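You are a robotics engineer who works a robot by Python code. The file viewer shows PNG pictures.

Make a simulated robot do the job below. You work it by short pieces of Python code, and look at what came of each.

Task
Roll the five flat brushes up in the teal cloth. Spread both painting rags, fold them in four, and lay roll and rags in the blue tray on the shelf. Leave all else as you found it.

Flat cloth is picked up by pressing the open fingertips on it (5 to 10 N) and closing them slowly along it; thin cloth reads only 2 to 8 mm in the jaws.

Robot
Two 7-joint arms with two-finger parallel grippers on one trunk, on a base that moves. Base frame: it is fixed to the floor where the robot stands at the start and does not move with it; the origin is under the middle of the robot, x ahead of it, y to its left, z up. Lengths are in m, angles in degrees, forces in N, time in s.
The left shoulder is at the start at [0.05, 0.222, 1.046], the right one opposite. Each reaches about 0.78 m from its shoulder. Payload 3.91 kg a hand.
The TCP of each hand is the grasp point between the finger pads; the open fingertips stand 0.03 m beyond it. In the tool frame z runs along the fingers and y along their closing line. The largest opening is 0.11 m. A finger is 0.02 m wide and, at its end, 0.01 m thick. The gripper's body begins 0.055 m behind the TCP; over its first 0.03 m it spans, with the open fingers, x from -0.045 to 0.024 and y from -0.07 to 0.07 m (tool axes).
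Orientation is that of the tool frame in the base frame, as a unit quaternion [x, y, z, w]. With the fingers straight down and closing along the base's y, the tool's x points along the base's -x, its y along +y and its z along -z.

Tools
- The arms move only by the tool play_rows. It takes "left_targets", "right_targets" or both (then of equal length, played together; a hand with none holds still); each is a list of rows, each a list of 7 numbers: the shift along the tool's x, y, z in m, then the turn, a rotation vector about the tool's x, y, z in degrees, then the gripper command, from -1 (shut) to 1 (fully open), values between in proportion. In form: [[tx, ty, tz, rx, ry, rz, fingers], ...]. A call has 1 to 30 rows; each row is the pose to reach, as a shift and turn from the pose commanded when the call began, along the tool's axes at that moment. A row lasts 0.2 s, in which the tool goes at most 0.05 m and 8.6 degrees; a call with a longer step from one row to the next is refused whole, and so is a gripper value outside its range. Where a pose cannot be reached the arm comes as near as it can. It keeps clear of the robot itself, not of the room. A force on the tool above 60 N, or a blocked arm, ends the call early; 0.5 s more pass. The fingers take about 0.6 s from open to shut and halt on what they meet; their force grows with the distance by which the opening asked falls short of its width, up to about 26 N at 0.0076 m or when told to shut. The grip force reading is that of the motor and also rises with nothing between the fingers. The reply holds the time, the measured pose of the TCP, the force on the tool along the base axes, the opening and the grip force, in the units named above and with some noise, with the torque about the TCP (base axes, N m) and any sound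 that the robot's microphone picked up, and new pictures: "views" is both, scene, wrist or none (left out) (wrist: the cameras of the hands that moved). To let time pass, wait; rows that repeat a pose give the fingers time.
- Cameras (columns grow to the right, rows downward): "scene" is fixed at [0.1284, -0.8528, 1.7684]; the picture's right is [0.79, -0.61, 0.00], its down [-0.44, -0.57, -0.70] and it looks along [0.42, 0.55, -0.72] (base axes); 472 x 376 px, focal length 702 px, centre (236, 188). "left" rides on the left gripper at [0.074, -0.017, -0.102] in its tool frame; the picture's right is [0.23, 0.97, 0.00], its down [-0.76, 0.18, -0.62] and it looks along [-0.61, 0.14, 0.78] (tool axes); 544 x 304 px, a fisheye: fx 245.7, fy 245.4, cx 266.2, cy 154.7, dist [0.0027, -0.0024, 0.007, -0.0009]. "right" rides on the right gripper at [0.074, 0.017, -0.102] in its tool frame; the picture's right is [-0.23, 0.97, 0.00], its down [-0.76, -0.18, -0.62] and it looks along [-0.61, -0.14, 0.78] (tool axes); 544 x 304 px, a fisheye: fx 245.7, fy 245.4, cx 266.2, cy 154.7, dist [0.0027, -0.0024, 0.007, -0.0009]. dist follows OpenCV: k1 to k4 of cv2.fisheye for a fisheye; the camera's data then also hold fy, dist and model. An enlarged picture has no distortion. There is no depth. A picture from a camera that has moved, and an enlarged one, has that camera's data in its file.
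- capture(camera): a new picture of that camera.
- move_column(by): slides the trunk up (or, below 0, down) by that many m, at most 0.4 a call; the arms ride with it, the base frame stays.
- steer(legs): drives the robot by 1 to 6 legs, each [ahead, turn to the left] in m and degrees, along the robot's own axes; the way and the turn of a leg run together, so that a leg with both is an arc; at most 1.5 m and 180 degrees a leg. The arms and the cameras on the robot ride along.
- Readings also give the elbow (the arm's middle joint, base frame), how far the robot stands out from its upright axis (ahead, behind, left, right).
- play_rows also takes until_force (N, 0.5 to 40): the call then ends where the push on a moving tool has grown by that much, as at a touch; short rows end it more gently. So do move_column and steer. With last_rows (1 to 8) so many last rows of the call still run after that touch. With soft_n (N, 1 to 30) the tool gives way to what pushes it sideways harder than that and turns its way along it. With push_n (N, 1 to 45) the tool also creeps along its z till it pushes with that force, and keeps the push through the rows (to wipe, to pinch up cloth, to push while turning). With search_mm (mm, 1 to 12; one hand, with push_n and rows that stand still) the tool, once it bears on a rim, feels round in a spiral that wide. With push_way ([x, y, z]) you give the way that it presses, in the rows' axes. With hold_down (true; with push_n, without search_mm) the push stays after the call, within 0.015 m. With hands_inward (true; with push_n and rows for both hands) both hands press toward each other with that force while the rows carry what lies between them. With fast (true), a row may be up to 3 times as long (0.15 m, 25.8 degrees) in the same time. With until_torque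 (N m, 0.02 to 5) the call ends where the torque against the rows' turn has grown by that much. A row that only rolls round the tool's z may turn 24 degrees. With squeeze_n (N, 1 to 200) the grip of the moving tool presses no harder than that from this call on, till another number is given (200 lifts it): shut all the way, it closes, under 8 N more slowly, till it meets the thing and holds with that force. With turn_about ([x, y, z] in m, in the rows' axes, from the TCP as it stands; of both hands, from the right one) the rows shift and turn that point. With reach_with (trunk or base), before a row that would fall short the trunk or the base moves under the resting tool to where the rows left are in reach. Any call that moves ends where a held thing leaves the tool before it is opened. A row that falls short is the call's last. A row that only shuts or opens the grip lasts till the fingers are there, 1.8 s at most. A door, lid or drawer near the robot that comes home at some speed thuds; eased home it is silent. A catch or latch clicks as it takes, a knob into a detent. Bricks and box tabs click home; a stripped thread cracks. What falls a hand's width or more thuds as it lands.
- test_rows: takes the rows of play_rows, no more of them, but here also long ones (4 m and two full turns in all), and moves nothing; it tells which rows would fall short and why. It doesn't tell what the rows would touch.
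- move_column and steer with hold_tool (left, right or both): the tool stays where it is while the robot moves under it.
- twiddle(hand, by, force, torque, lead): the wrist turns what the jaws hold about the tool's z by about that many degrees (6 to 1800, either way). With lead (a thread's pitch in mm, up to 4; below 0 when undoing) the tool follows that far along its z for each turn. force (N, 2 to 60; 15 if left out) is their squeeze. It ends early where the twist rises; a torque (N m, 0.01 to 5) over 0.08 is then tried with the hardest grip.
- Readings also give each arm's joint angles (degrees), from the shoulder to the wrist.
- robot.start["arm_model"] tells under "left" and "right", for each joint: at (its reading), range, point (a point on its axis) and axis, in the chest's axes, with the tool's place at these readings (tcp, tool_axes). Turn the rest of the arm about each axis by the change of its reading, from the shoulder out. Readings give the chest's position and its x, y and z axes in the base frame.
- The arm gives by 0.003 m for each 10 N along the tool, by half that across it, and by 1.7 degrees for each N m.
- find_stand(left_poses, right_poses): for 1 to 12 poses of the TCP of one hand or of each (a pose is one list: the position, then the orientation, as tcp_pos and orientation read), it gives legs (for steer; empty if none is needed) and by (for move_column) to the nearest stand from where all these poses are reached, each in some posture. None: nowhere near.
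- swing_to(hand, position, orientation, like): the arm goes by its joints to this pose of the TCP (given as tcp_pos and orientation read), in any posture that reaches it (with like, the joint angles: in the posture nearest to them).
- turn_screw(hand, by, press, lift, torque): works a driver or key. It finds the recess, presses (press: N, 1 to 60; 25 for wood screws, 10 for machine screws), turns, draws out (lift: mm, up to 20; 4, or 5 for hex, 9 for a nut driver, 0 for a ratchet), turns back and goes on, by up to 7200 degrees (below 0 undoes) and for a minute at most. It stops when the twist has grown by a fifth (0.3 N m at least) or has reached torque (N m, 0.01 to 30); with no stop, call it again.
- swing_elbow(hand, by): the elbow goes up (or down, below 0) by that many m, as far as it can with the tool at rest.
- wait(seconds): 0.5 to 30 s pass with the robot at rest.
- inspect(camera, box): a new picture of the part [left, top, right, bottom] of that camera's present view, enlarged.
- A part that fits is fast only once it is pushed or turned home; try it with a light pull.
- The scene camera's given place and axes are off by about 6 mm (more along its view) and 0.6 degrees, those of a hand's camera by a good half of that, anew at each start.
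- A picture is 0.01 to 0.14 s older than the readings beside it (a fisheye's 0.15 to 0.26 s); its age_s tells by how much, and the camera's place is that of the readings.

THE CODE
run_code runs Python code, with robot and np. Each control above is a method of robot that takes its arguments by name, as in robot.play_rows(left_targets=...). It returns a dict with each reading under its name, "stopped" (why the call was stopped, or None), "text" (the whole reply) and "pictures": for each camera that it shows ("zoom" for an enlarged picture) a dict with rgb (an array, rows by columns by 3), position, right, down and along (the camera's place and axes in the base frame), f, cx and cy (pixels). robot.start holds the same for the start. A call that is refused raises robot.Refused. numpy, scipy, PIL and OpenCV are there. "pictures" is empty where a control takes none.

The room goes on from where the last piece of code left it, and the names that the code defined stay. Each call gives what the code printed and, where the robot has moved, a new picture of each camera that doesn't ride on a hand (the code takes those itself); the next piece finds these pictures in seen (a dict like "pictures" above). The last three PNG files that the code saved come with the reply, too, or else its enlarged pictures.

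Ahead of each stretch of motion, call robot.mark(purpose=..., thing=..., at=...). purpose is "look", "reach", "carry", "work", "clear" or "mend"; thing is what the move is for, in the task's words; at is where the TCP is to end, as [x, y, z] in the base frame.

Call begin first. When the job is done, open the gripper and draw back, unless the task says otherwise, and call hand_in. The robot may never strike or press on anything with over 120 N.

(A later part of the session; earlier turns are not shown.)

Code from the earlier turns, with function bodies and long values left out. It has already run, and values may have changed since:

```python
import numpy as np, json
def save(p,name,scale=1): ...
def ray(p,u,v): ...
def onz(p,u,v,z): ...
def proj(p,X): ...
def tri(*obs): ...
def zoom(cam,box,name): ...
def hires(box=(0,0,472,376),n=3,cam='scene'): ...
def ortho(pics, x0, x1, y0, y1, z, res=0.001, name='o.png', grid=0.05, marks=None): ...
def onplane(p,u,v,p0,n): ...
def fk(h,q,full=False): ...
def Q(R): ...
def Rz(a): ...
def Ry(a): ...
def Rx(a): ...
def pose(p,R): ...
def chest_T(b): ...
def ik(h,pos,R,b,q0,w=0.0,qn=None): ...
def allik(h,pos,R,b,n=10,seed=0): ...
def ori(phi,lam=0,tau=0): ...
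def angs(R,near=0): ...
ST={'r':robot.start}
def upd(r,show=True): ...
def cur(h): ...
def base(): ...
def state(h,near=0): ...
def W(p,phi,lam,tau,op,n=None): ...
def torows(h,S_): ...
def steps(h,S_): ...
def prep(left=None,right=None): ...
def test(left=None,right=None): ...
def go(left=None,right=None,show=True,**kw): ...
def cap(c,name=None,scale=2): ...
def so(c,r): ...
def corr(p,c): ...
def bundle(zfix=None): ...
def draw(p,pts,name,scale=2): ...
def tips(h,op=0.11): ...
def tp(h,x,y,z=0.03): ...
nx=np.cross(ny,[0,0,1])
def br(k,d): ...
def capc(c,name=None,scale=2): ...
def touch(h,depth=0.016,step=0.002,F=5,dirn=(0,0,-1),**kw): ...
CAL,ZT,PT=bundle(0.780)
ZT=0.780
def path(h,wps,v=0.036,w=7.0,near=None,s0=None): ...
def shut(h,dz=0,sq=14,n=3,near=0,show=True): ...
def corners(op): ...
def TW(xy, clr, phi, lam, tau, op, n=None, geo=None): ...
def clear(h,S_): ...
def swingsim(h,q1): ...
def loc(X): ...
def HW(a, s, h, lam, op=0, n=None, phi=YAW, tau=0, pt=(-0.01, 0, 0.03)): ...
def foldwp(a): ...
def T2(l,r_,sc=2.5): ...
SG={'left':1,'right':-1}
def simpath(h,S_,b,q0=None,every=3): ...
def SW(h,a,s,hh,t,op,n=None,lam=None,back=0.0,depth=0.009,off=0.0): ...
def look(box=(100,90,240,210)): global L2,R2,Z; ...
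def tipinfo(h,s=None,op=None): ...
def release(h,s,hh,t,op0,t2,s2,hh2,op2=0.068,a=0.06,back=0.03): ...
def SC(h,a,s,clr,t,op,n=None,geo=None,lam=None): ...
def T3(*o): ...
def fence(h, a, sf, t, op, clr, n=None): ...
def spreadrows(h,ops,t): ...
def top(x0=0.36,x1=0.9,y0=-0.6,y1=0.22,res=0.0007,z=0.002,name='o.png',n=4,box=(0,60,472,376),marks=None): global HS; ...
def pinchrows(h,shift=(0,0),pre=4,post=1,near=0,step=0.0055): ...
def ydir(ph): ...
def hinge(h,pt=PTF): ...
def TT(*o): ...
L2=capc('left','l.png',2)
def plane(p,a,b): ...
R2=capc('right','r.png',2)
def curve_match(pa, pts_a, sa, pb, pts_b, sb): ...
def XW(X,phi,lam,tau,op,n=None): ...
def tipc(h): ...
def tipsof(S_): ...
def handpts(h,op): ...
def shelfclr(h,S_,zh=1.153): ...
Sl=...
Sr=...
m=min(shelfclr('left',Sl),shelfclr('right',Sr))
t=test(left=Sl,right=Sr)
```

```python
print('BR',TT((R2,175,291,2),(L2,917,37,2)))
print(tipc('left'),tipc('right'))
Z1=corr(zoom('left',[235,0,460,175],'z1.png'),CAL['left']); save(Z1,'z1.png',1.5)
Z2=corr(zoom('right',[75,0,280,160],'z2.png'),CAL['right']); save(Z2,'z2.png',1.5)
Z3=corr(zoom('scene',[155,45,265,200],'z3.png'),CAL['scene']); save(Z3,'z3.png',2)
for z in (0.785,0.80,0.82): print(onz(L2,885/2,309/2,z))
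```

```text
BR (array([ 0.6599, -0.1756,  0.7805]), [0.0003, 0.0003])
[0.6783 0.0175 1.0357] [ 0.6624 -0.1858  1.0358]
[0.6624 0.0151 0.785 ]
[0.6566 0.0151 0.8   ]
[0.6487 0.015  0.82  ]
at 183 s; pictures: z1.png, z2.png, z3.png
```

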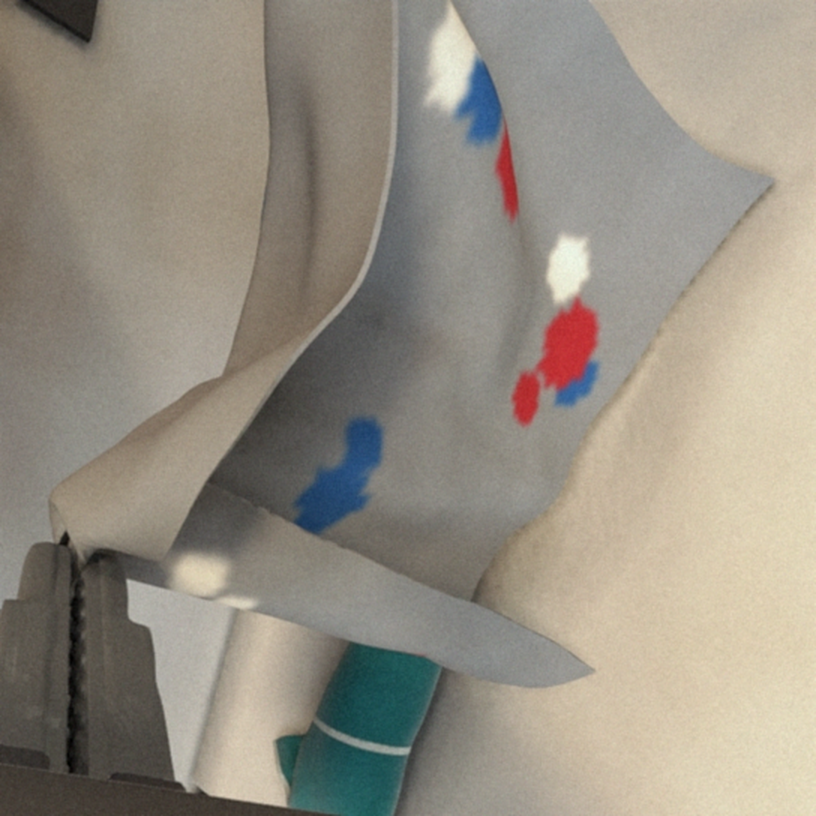

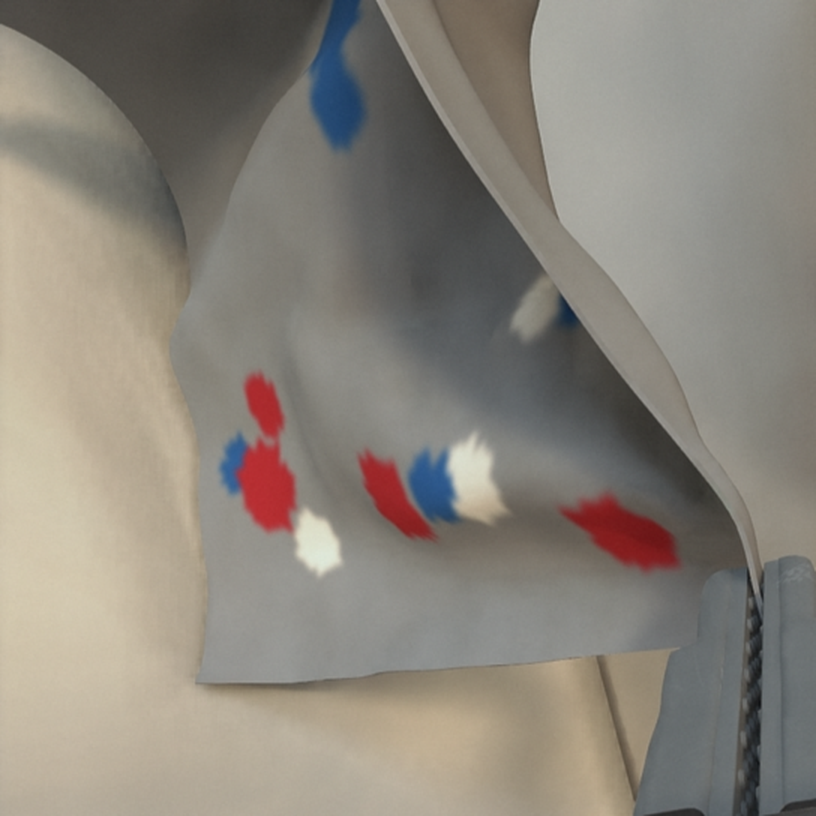

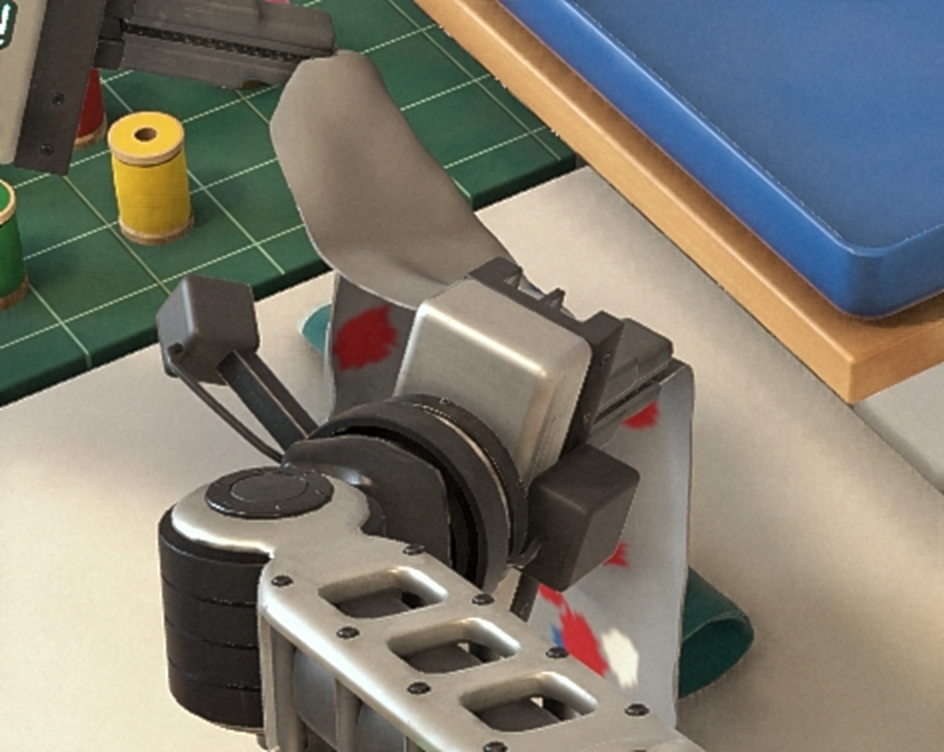

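```python
print('G1',TT((Z1,165,560,1.5),(Z3,272,122,2)))
curve_match(Z3,[(283,170),(305,225),(335,270),(380,293),(420,305)],2,Z1,[(165,560),(210,483),(300,355),(360,280),(380,220),(392,150),(397,0)],1.5)
curve_match(Z2,[(378,0),(430,90),(520,220),(620,360),(720,490)],1.5,L2,[(597,220),(632,152),(690,80),(718,48),(727,0)],2)
for u,v in ((378,0),(430,90),(520,220),(620,360),(720,490),(750,570)): print([onplane(Z2,u/1.5,v/1.5,[x,0,0],np.array([1.,-0.08,0])) for x in (0.665,0.68)])
```

```text
G1 (array([0.6481, 0.0081, 1.0255]), [0.0021, 0.0021])
(283, 170) (array([ 0.6344, -0.0179,  1.0238]), [0.0001, 0.0001]) [248. 429.]
(305, 225) (array([ 0.6283, -0.0392,  1.0153]), [0.0, 0.0]) [331. 317.]
(335, 270) (array([ 0.6236, -0.0645,  1.014 ]), [0.0002, 0.0002]) [391. 156.]
(380, 293) (array([ 0.6396, -0.0672,  0.997 ]), [0.0, 0.0]) [379. 222.]
(420, 305) (array([ 0.6569, -0.0661,  0.9818]), [0.0, 0.0]) [357. 284.]
(378, 0) (array([ 0.654 , -0.0579,  0.9879]), [0.0, 0.0]) [713.  53.]
(430, 90) (array([ 0.674 , -0.0593,  0.9756]), [0.0, 0.0]) [698.  71.]
(520, 220) (array([ 0.7344, -0.057 ,  0.9417]), [0.0, 0.0]) [660. 117.]
(620, 360) (array([ 0.998 , -0.0263,  0.7869]), [0.0, 0.0]) [603. 208.]
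(720, 490) (array([ 0.7224, -0.1397,  0.9594]), [0.0358, 0.0358]) [727.   0.]
[array([ 0.6609, -0.0516,  0.9814]), array([ 0.677 , -0.0369,  0.9662])]
[array([ 0.6594, -0.0705,  0.9886]), array([ 0.6753, -0.0582,  0.9744])]
[array([ 0.657 , -0.0997,  1.003 ]), array([ 0.6727, -0.091 ,  0.9906])]
[array([ 0.6545, -0.131 ,  1.0191]), array([ 0.6699, -0.1263,  1.0087])]
[array([ 0.6522, -0.16  ,  1.0355]), array([ 0.6673, -0.159 ,  1.0272])]
[array([ 0.6509, -0.1764,  1.0385]), array([ 0.6658, -0.1774,  1.0305])]
at 183 s; pictures: none, as the robot has not moved
```

```python
TY=-4.45; tx=np.array([np.cos(np.radians(TY)),np.sin(np.radians(TY))]); ty=ydir(TY)
def lay(h,c,half,prof,lam0=25):
    g=SG[h]; out=[]
    for x,hh,tau,lam,n in prof:
        xy=np.array(c)+tx*x+ty*g*half
        out.append(XW([*xy,ZT+hh],TY-g*90,lam,g*tau,0,n))
    return out
c=[0.0,-0.032]
prof=[(0.70,0.266,82,22,4),(0.685,0.245,78,22,3),(0.62,0.185,58,22,3),(0.54,0.112,34,22,4),(0.47,0.045,12,22,4),(0.432,0.012,2,22,4)]
SS={h:path(h,lay(h,c,0.1085,prof)) for h in SG}
for h in SS: shelfclr(h,SS[h]); clear(h,SS[h]); print(tipsof(SS[h])[[3,-1]])
t=test(**SS)
```

```text
left hand-shelf 0.021
left min clearance: tips 0.0080 body 0.072 wall 0.194 shelf 9.000
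[[0.7063 0.0219 1.046 ]
 [0.4391 0.0427 0.792 ]]
right hand-shelf 0.021
right min clearance: tips 0.0080 body 0.072 wall 0.194 shelf 9.000
[[ 0.6895 -0.1945  1.046 ]
 [ 0.4223 -0.1737  0.792 ]]
rows {'left': (22, (np.float64(0.03), np.float64(7.7))), 'right': (22, (np.float64(0.03), np.float64(7.7)))}
every row is in reach
at 183 s; pictures: scene
```

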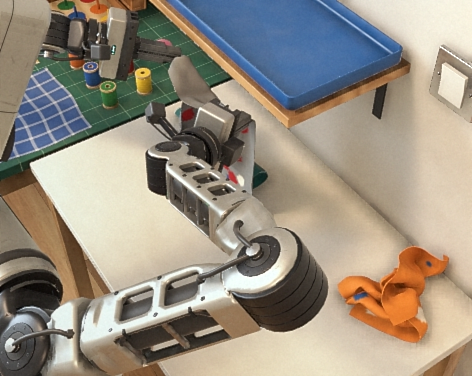

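```python
robot.mark(purpose='work',thing='grey painting rag',at=list(SS['right'][-1,:3]))
r=go(**SS); look((70,110,290,300))
```

```text
left [0.4383 0.0545 0.82  ] [-94.4  22.    1.8] open 0.0022 gf 13.4 F [1.3, -0.4, -1.5] q [81, 82, -94, 142, -89, 64, -38] el [0.278, 0.363, 1.035]
right [ 0.4204 -0.1841  0.8197] [85.6 22.2 -1.9] open 0.002 gf 13.2 F [-0.2, -1.8, -0.8] q [106, 31, -118, 142, -110, 48, 30] el [0.474, -0.513, 1.109]
t 187.6 stopped None chest [0.1687, -0.1514, 1.0451] {}
["left joints allow a turn about the tool's z of: [130.0, -210.0]", "right joints allow a turn about the tool's z of: [150.0, -270.0]"]
at 188 s; pictures: scene, r.png, l.png, z1.png
```

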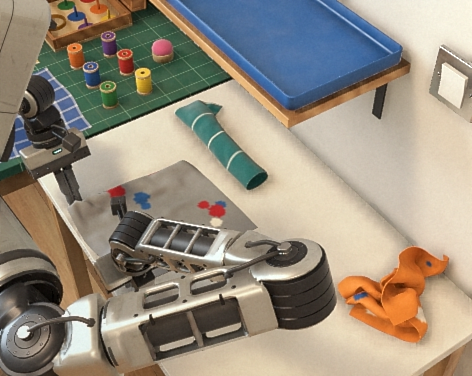

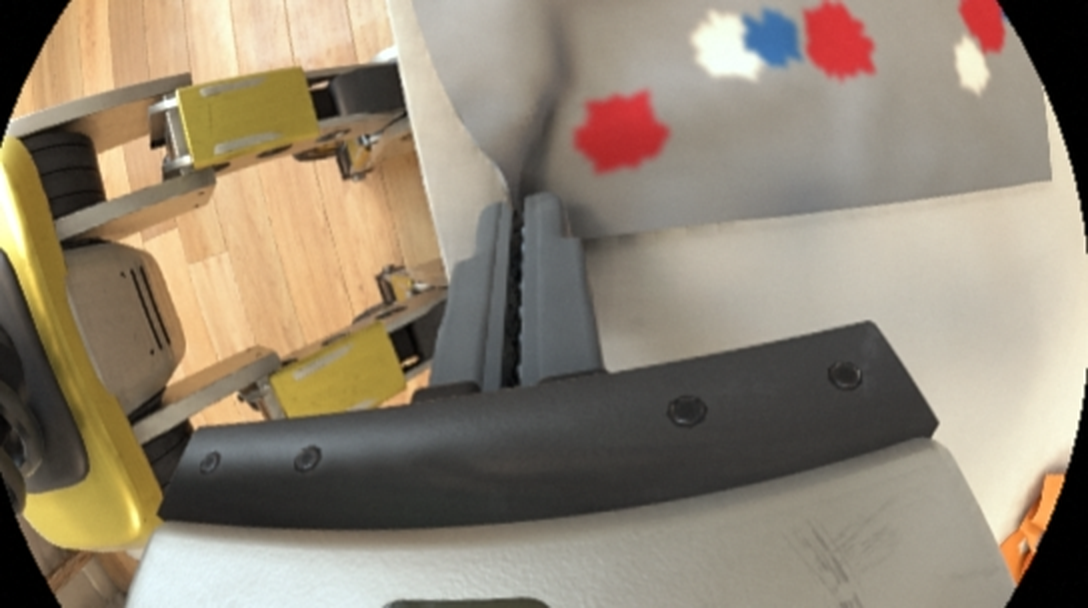

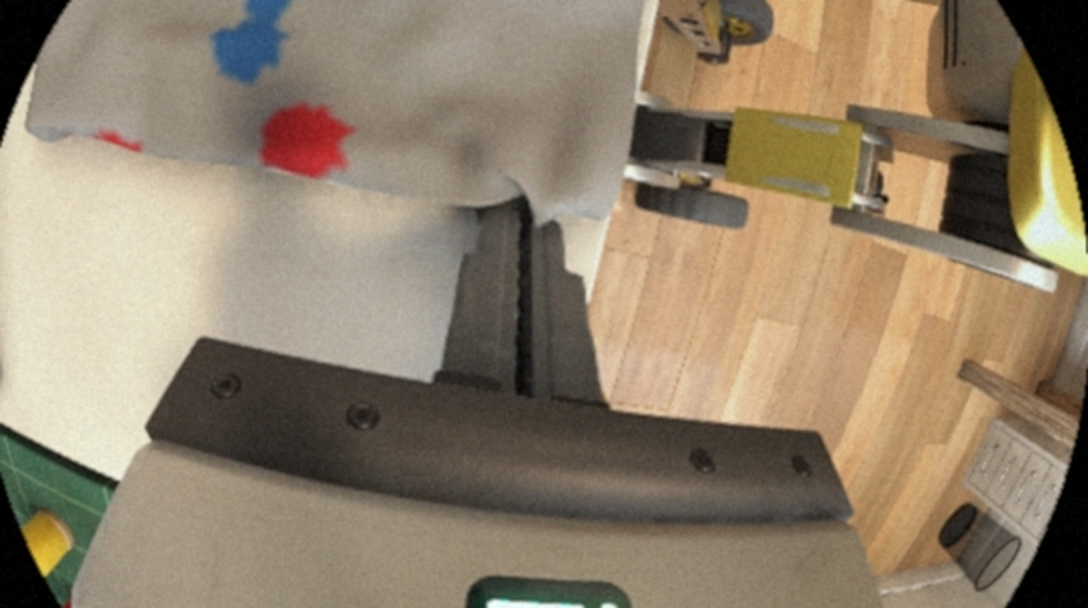

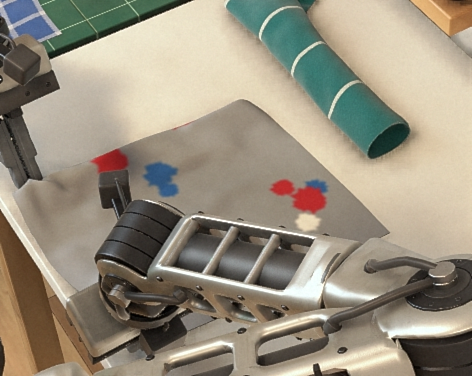

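```python
_=top(0.36,0.82,-0.3,0.2,0.0005,box=(30,100,290,300),n=2)
Z1=corr(zoom('left',[0,20,130,130],'z1.png'),CAL['left']); save(Z1,'z1.png',1.3)
Z2=corr(zoom('left',[100,30,330,150],'z2.png'),CAL['left']); save(Z2,'z2.png',1.5)
```

```text
at 188 s; pictures: o.png, z1.png, z2.png
```

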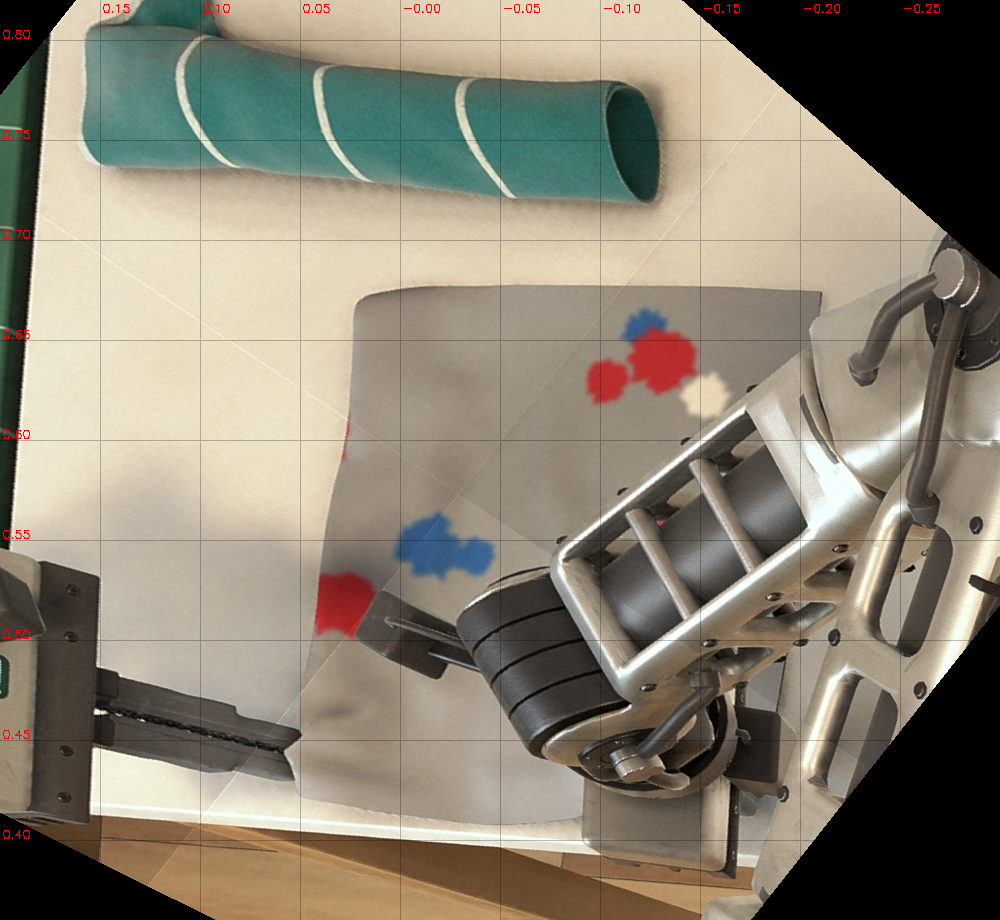

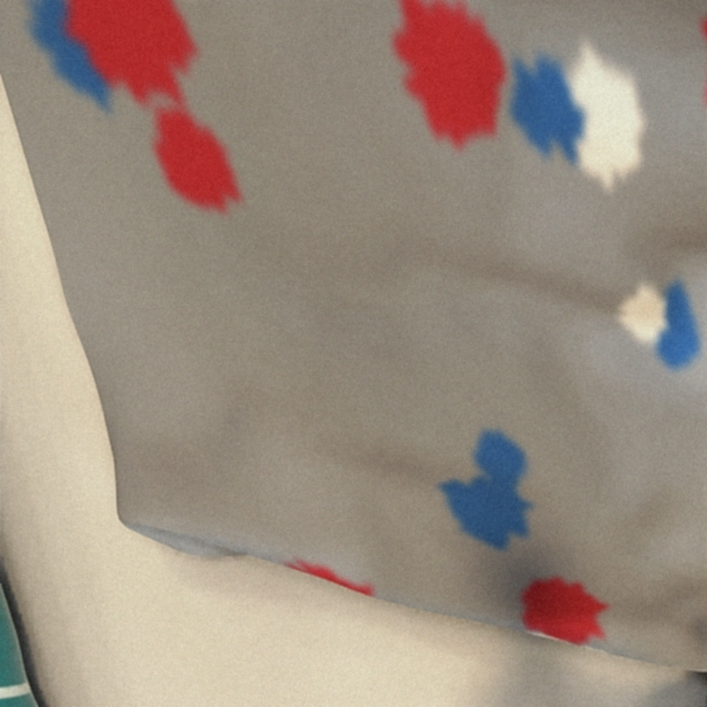

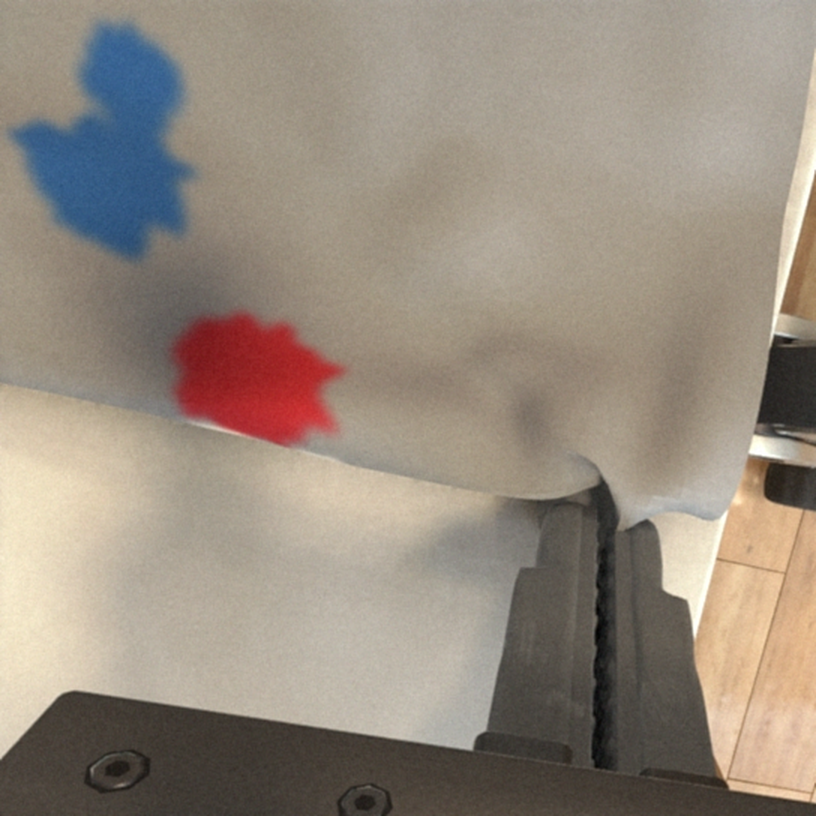

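```python
p=cur('left')[0]; tl=tipc('left')
Sl=path('left',[W(p,-94.4,22,1.8,0.02,1),W(p+[0.002,0.003,0.002],-94.4,22,1.8,0.03,1),XW(tl+[0.012,0.015,0.025],-94,22,2,0.03,2),XW([0.52,0.06,0.85],-94,26,0,0.03,4)])
t=test(left=Sl)
robot.mark(purpose='mend',thing='grey painting rag',at=list(Sl[-1,:3]))
r=go(left=Sl); L2=capc('left','l.png',2)
_=top(0.36,0.72,-0.1,0.16,0.0004,box=(50,130,200,260),n=1)
```

```text
rows {'left': (8, (np.float64(0.025), np.float64(1.8)))}
every row is in reach
left [0.521 0.073 0.878] [-94.1  25.9   0. ] open 0.0301 gf 0.0 F [-1.0, -1.0, -2.7] q [90, 75, -90, 122, -70, 73, -50] el [0.316, 0.353, 1.046]
right [ 0.4202 -0.1842  0.8199] [85.6 22.1 -1.9] open 0.002 gf 13.1 F [0.2, -2.4, -0.7] q [106, 31, -118, 142, -110, 48, 30] el [0.474, -0.513, 1.108]
t 189.7 stopped None chest [0.1686, -0.1514, 1.045] {}
["left joints allow a turn about the tool's z of: [120.0, -220.0]"]
at 190 s; pictures: scene, l.png, o.png
```

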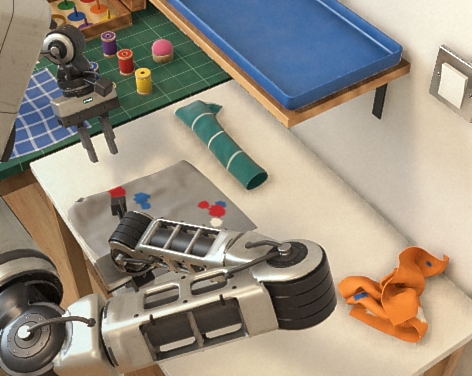

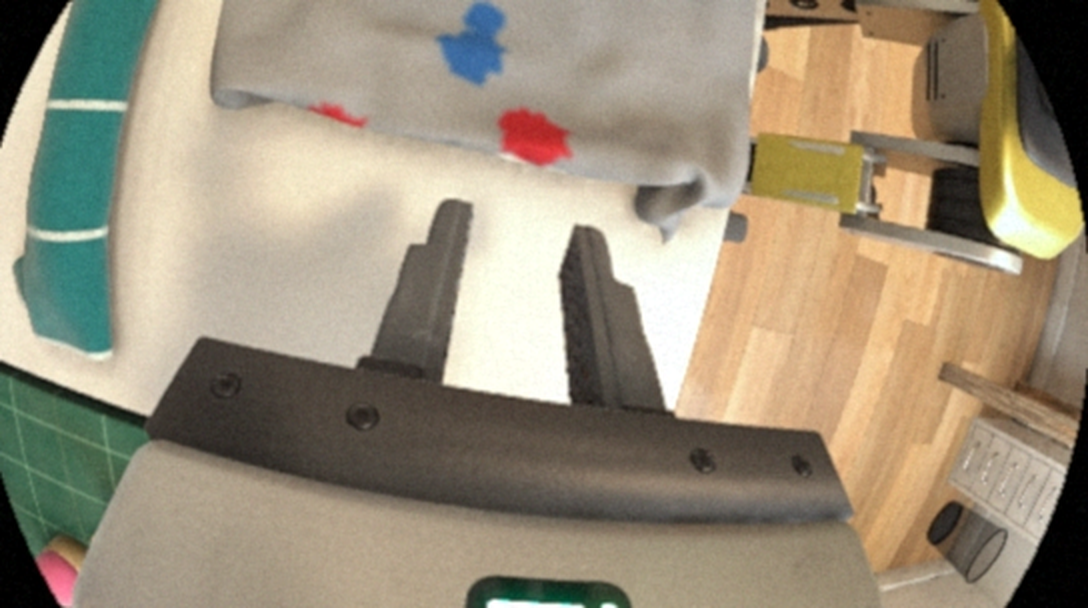

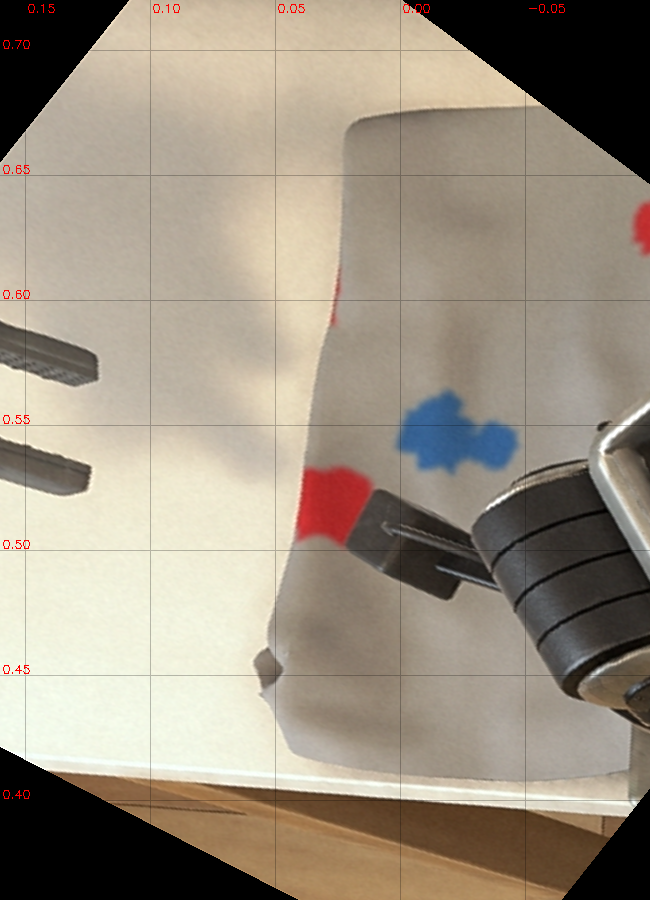

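```python
Z1=corr(zoom('left',[300,65,390,135],'z1.png'),CAL['left']); save(Z1,'z1.png',1.5)
Z2=corr(zoom('left',[95,20,195,80],'z2.png'),CAL['left']); save(Z2,'z2.png',1.3)
Z3=corr(zoom('scene',[55,180,110,225],'z3.png'),CAL['scene']); save(Z3,'z3.png',1.5)
```

```text
at 190 s; pictures: z1.png, z2.png, z3.png
```

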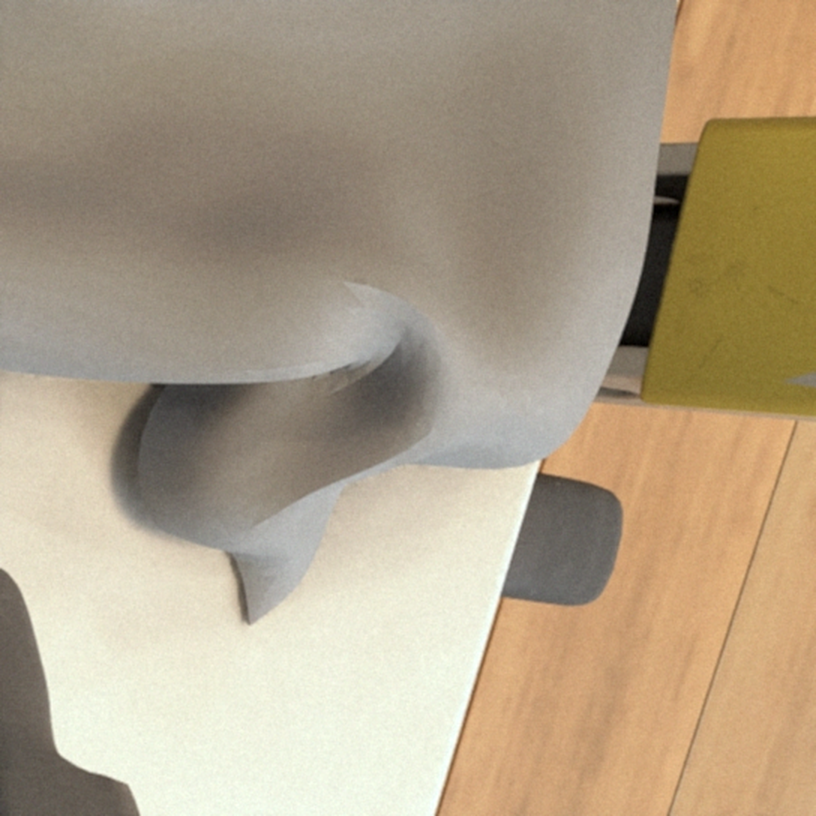

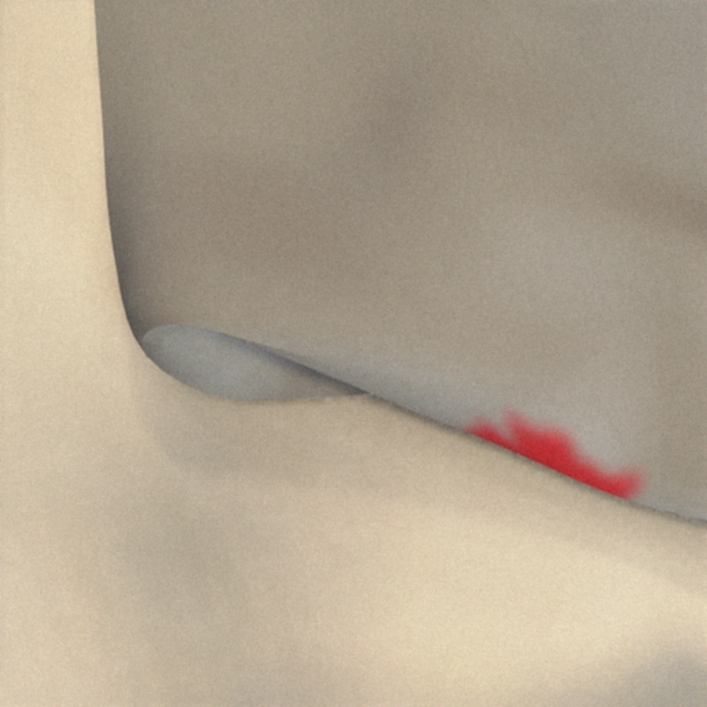

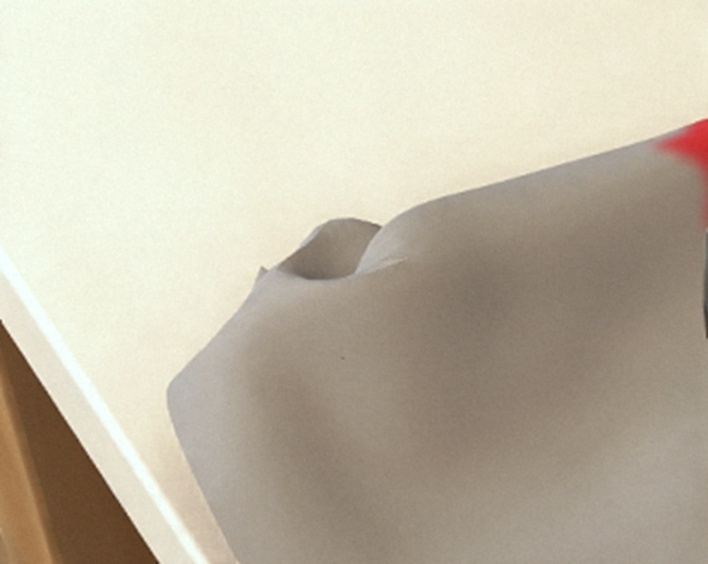

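```python
R2=capc('right')
BR=onz(R2,1051/2,180/2,ZT+0.001)[:2]; e2_=onz(R2,800/2,213/2,ZT+0.001)[:2]; e3_=onz(R2,585/2,238/2,ZT+0.001)[:2]; f2_=onz(R2,1047/2,100/2,ZT+0.001)[:2]
print(BR,e2_,e3_,f2_,tipc('right'))
u=(BR-e2_)/np.linalg.norm(BR-e2_); v=np.array([-u[1],u[0]]); phb=np.degrees(np.arctan2(u[1],u[0]))-90
pg=BR-u*0.026+v*0.0075; print(pg,phb)
Sl=path('left',[TW([0.60,-0.08],0.05,-94,14,0,0.03,5),TW(pg+[0,0.008],0.02,phb,3,0,0.028,4),TW(pg,0.0045,phb,1,0,0.028,3)])
m=shelfclr('left',Sl); t=test(left=Sl)
robot.mark(purpose='mend',thing='grey painting rag',at=list(Sl[-1,:3]))
if m>0.012 and 'every row' in t:
    r=go(left=Sl); L2=capc('left','l.png',2)
```

```text
[ 0.6613 -0.2052] [ 0.5116 -0.1919] [ 0.4372 -0.1818] [ 0.6658 -0.1686] [ 0.422  -0.173   0.7921]
[ 0.636  -0.1954] -95.06558430478047
left hand-shelf 0.035
rows {'left': (12, (np.float64(0.038), np.float64(3.3)))}
every row is in reach
left [ 0.6364 -0.1954  0.8151] [-95.1   1.    0.4] open 0.0301 gf 0.0 F [-0.9, -1.1, -2.1] q [91, 4, -99, 73, -87, 80, -25] el [0.518, 0.069, 1.046]
right [ 0.4203 -0.1843  0.8199] [85.6 22.1 -1.9] open 0.002 gf 13.0 F [-0.8, -2.5, -2.0] q [106, 31, -118, 142, -110, 48, 30] el [0.474, -0.513, 1.108]
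t 192.4 stopped None chest [0.1687, -0.1515, 1.0453] {}
["left joints allow a turn about the tool's z of: [140.0, -200.0]"]
at 192 s; pictures: scene, l.png
```

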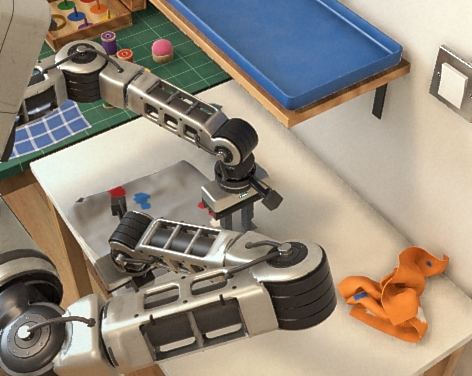

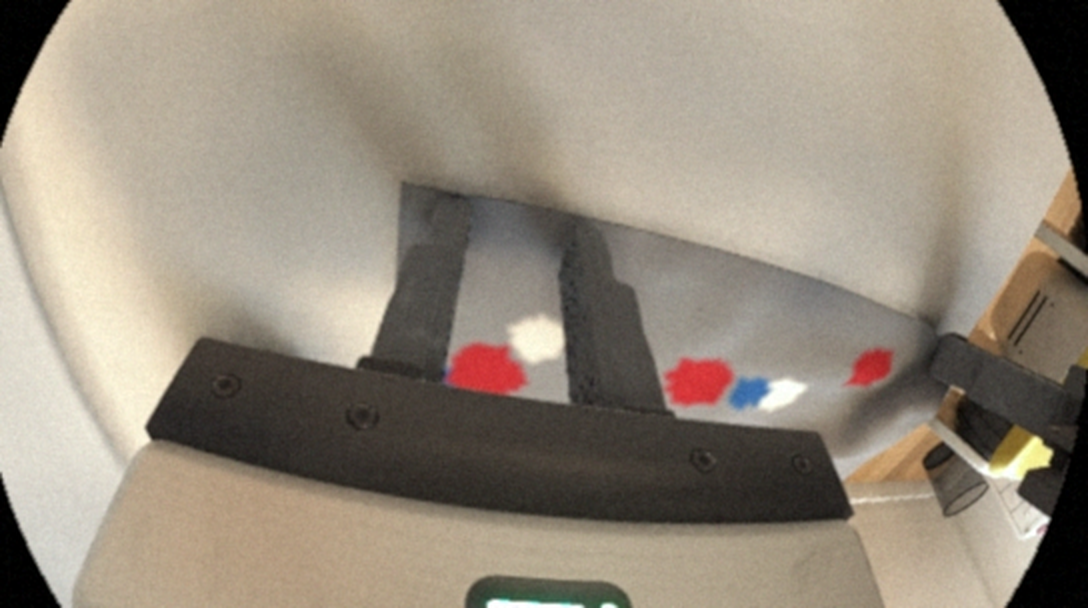

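```python
r=go(left=pinchrows('left',-u*0.012,near=-90),push_n=6,squeeze_n=14)
L2=capc('left','l.png',2)
print(tipc('left'),tipc('right'),np.linalg.norm(tipc('left')-tipc('right')))
def pair(c,ang,half,z,n,lamL,lamR,phL=None,phR=None,tauL=0,tauR=0):
    d=np.array([np.cos(np.radians(ang)),np.sin(np.radians(ang))]); c=np.array(c)
    return XW([*(c+d*half),z],ang-90 if phL is None else phL,lamL,tauL,0,n),XW([*(c-d*half),z],ang+90 if phR is None else phR,lamR,tauR,0,n)
prs=[pair((0.512,-0.18),-3,0.1,0.82,3,3,20),pair((0.495,-0.16),18,0.099,0.92,5,5,14),pair((0.47,-0.105),58,0.101,1.03,6,3,6),pair((0.455,-0.065),85.5,0.103,1.085,5,0,0)]
Sl=path('left',[a for a,b in prs]); Sr=path('right',[b for a,b in prs]); print(len(Sl),len(Sr))
print(np.linalg.norm(tipsof(Sl)-tipsof(Sr),axis=1))
m=min(shelfclr('left',Sl),shelfclr('right',Sr)); t=test(left=Sl,right=Sr)
```

```text
left [ 0.6245 -0.1948  0.8118] [-94.9   1.    0.6] open 0.0 gf 8.3 F [2.6, -2.3, 5.8] q [91, 5, -99, 77, -87, 80, -22] el [0.518, 0.074, 1.045]
right [ 0.4199 -0.1842  0.8203] [85.5 22.1 -2.1] open 0.002 gf 13.1 F [-0.6, -2.6, -1.7] q [106, 31, -118, 142, -110, 48, 30] el [0.474, -0.513, 1.108]
t 194.6 stopped None chest [0.1683, -0.1514, 1.0453] {}
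["left joints allow a turn about the tool's z of: [140.0, -190.0]"]
[ 0.6248 -0.1954  0.7818] [ 0.4218 -0.173   0.7925] 0.20447684284566167
19 19
[0.2035 0.202  0.2    0.1982 0.1974 0.1976 0.1982 0.198  0.1964 0.1949
 0.1945 0.1959 0.1988 0.202  0.2043 0.2056 0.2062 0.2062 0.206 ]
left hand-shelf 0.004
right hand-shelf 0.160
rows {'left': (19, (np.float64(0.03), np.float64(7.2))), 'right': (19, (np.float64(0.023), np.float64(7.4)))}
every row is in reach
at 195 s; pictures: scene, l.png
```

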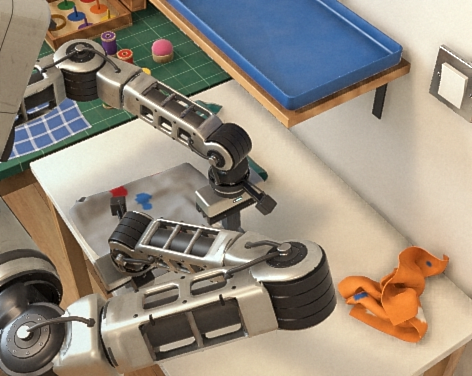

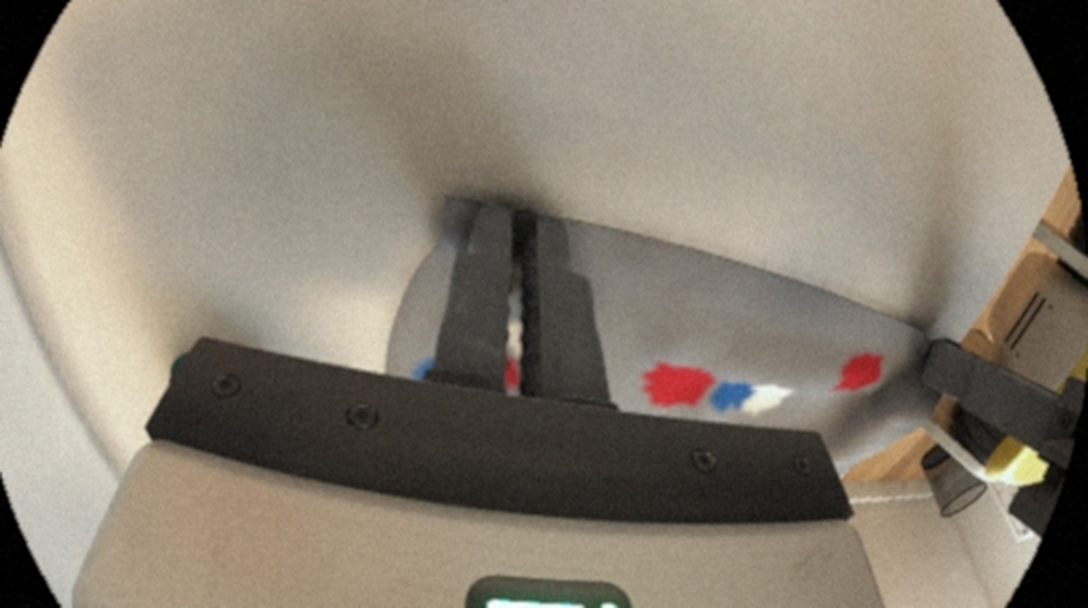

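```python
upd(robot.wait(seconds=0.5))
Z1=corr(zoom('left',[205,85,315,200],'z1.png'),CAL['left']); save(Z1,'z1.png',1.4)
```

```text
left [ 0.6246 -0.1948  0.8118] [-94.9   0.9   0.7] open 0.0 gf 7.6 F [2.3, -2.4, 5.7] q [91, 5, -99, 77, -88, 80, -22] el [0.518, 0.074, 1.045]
right [ 0.4199 -0.1842  0.8203] [85.5 22.1 -2.1] open 0.002 gf 12.8 F [-0.8, -2.5, -1.9] q [106, 31, -118, 142, -110, 48, 30] el [0.474, -0.513, 1.108]
t 195.2 stopped None chest [0.1683, -0.1514, 1.0453] {}
at 195 s; pictures: scene, z1.png
```

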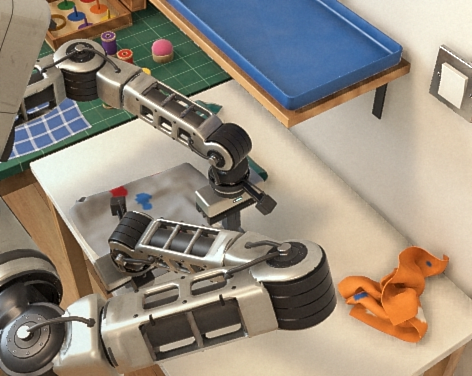

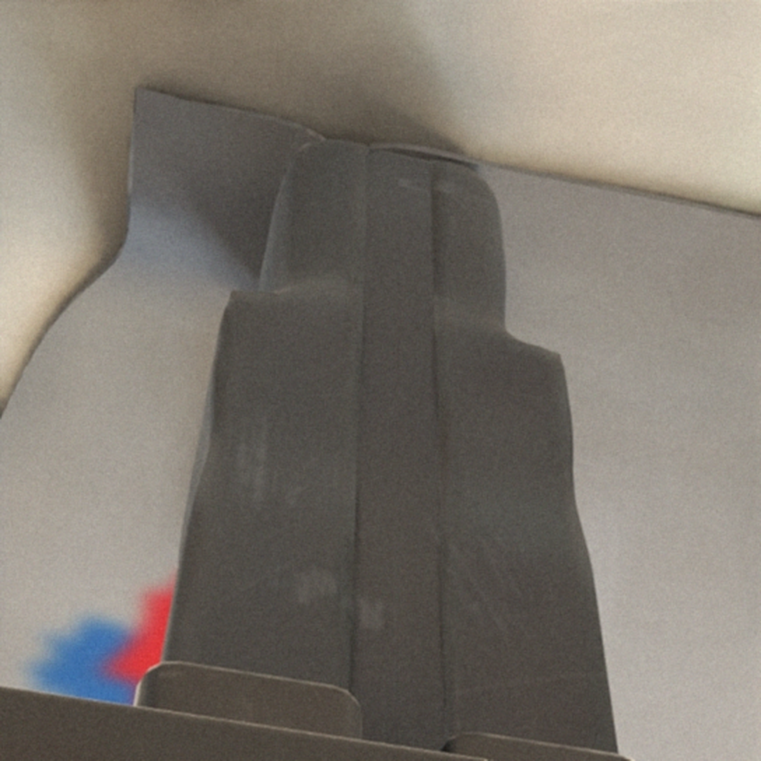

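```python
s=state('left',-90); rows=[]
for o in (0.012,0.02,0.028,0.036):
    x=s.copy(); x[6]=o; x[:2]+=u*o/2; x[5]-=0.5*o/0.036; rows.append(x)
robot.mark(purpose='mend',thing='grey painting rag',at=list(rows[-1][:3]))
r=go(left=np.array(rows),push_n=4)
Z1=corr(zoom('left',[175,75,335,200],'z1.png'),CAL['left']); save(Z1,'z1.png',1.4)
```

```text
left [ 0.642  -0.1964  0.8118] [-95.1   0.7  -0.2] open 0.0358 gf 0.0 F [-1.9, -0.6, 3.8] q [90, 2, -99, 70, -86, 81, -27] el [0.518, 0.063, 1.043]
right [ 0.42   -0.1842  0.8204] [85.5 22.1 -2.1] open 0.002 gf 12.6 F [-0.5, -2.7, -1.7] q [106, 31, -118, 142, -110, 48, 30] el [0.474, -0.513, 1.108]
t 196.4 stopped None chest [0.1682, -0.1514, 1.0453] {}
["left joints allow a turn about the tool's z of: [140.0, -200.0]"]
at 196 s; pictures: scene, z1.png
```

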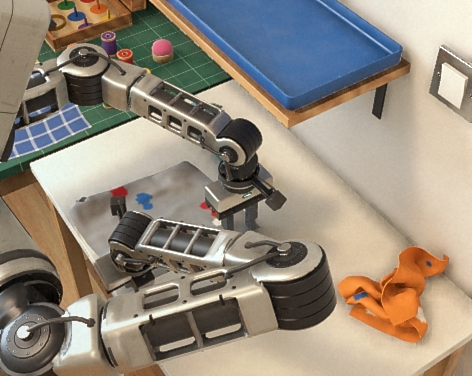

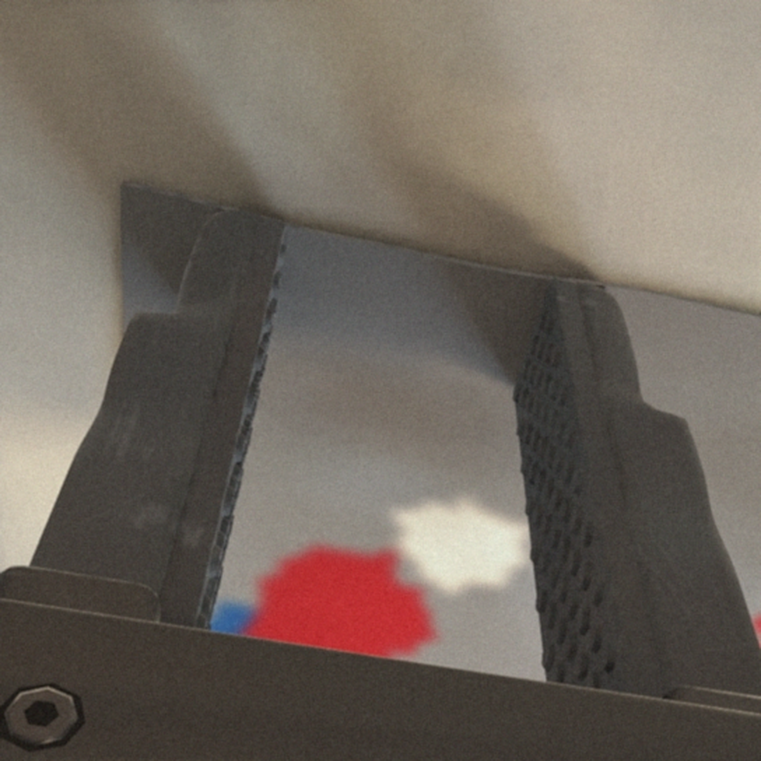

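```python
Sl=pinchrows('left',-u*0.0155,pre=2,near=-90,step=0.0035,post=0)[:-1]
r=go(left=Sl,push_n=8)
Z1=corr(zoom('left',[175,75,335,200],'z1.png'),CAL['left']); save(Z1,'z1.png',1.4)
```

```text
left [ 0.6327 -0.1958  0.8117] [-94.9   0.9  -0. ] open 0.0128 gf 0.7 F [1.9, -0.7, 7.5] q [90, 4, -99, 74, -87, 81, -25] el [0.518, 0.068, 1.044]
right [ 0.42   -0.1842  0.8204] [85.5 22.1 -2.1] open 0.002 gf 13.4 F [-0.2, -2.8, -1.9] q [106, 31, -118, 142, -110, 48, 30] el [0.474, -0.513, 1.108]
t 198.5 stopped None chest [0.1682, -0.1514, 1.0453] {}
["left joints allow a turn about the tool's z of: [140.0, -200.0]"]
at 198 s; pictures: scene, z1.png
```

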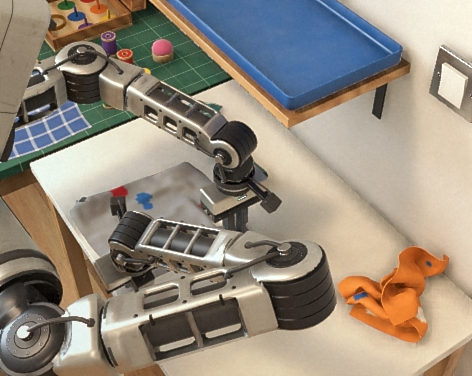

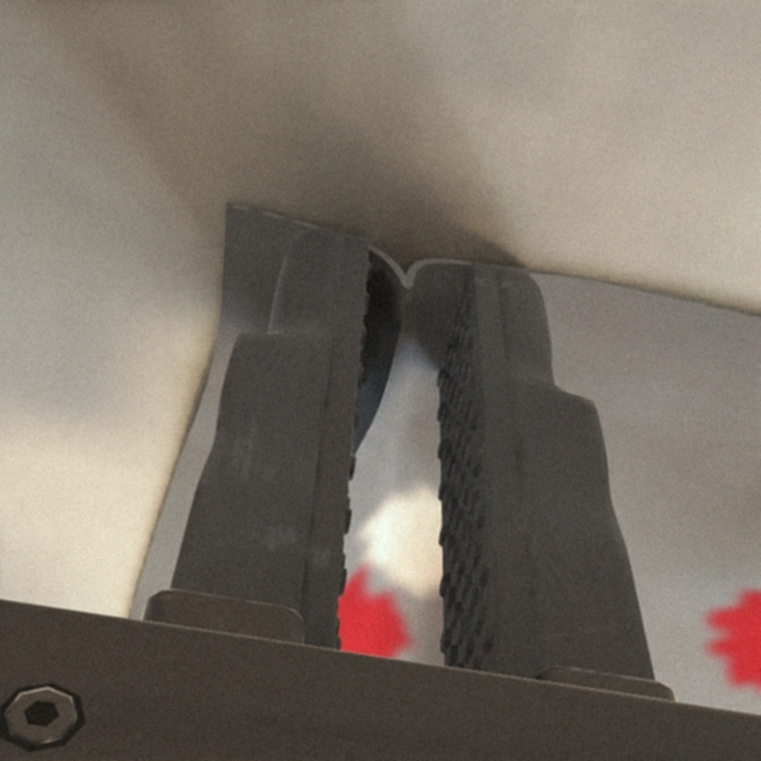

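```python
s=state('left',-90); s[6]=0; s[:2]-=u*0.004
r=go(left=np.array([s,s]),push_n=6,squeeze_n=14)
print(tipc('left'),tipc('right'),np.linalg.norm(tipc('left')-tipc('right')))
prs=[pair((0.508,-0.18),-3,0.1,0.82,3,3,20,tauL=4),pair((0.488,-0.165),16,0.099,0.92,5,6,14,phL=-86,tauL=8),pair((0.46,-0.11),58,0.102,1.03,6,5,6,phL=-45,tauL=3),pair((0.45,-0.065),85.5,0.105,1.085,5,0,0)]
Sl=path('left',[a for a,b in prs]); Sr=path('right',[b for a,b in prs]); print(len(Sl),len(Sr))
print(np.linalg.norm(tipsof(Sl)[:len(Sr)]-tipsof(Sr)[:len(Sl)],axis=1))
m=min(shelfclr('left',Sl),shelfclr('right',Sr)); t=test(left=Sl,right=Sr)
robot.mark(purpose='work',thing='grey painting rag',at=list(Sl[-1,:3]))
if m>0.012 and 'every row' in t and ST['r']['left_opening']>0.001:
    r=go(left=Sl,right=Sr); upd(robot.wait(seconds=1.5),False); look((20,60,260,300))
```

```text
left [ 0.6283 -0.1952  0.8117] [-94.9   1.   -0.1] open 0.0023 gf 25.8 F [-0.2, -0.3, 4.8] q [90, 4, -99, 75, -87, 80, -24] el [0.518, 0.071, 1.044]
right [ 0.4197 -0.1842  0.8204] [85.6 22.1 -1.9] open 0.002 gf 13.2 F [-0.6, -2.5, -2.0] q [106, 31, -118, 142, -110, 48, 30] el [0.474, -0.513, 1.108]
t 199.2 stopped None chest [0.1682, -0.1514, 1.0453] {}
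["left joints allow a turn about the tool's z of: [140.0, -200.0]"]
[ 0.6282 -0.1957  0.7817] [ 0.4215 -0.173   0.7926] 0.20820981947605577
19 19
[0.2054 0.2027 0.2    0.1983 0.1982 0.1988 0.1993 0.198  0.195  0.1925
 0.1921 0.1944 0.1987 0.204  0.2083 0.2106 0.2113 0.2108 0.21  ]
left hand-shelf 0.048
right hand-shelf 0.169
rows {'left': (19, (np.float64(0.031), np.float64(8.3))), 'right': (19, (np.float64(0.023), np.float64(7.9)))}
every row is in reach
left [0.459  0.0405 1.1119] [-4.5 -0.4  0.2] open 0.0025 gf 13.4 F [-0.6, -1.7, -1.5] q [134, 51, -86, 114, -47, 111, 68] el [0.367, 0.288, 1.187]
right [ 0.4419 -0.17    1.1145] [175.6  -0.1  -0. ] open 0.002 gf 13.5 F [-1.6, -1.4, -0.8] q [127, 18, -76, 102, -49, 104, -82] el [0.446, -0.447, 1.223]
t 203.5 stopped None chest [0.1686, -0.1515, 1.0458] {}
["left joints allow a turn about the tool's z of: [240.0, -120.0]", "right joints allow a turn about the tool's z of: [200.0, -100.0]"]
at 205 s; pictures: scene, r.png, l.png, z1.png
```

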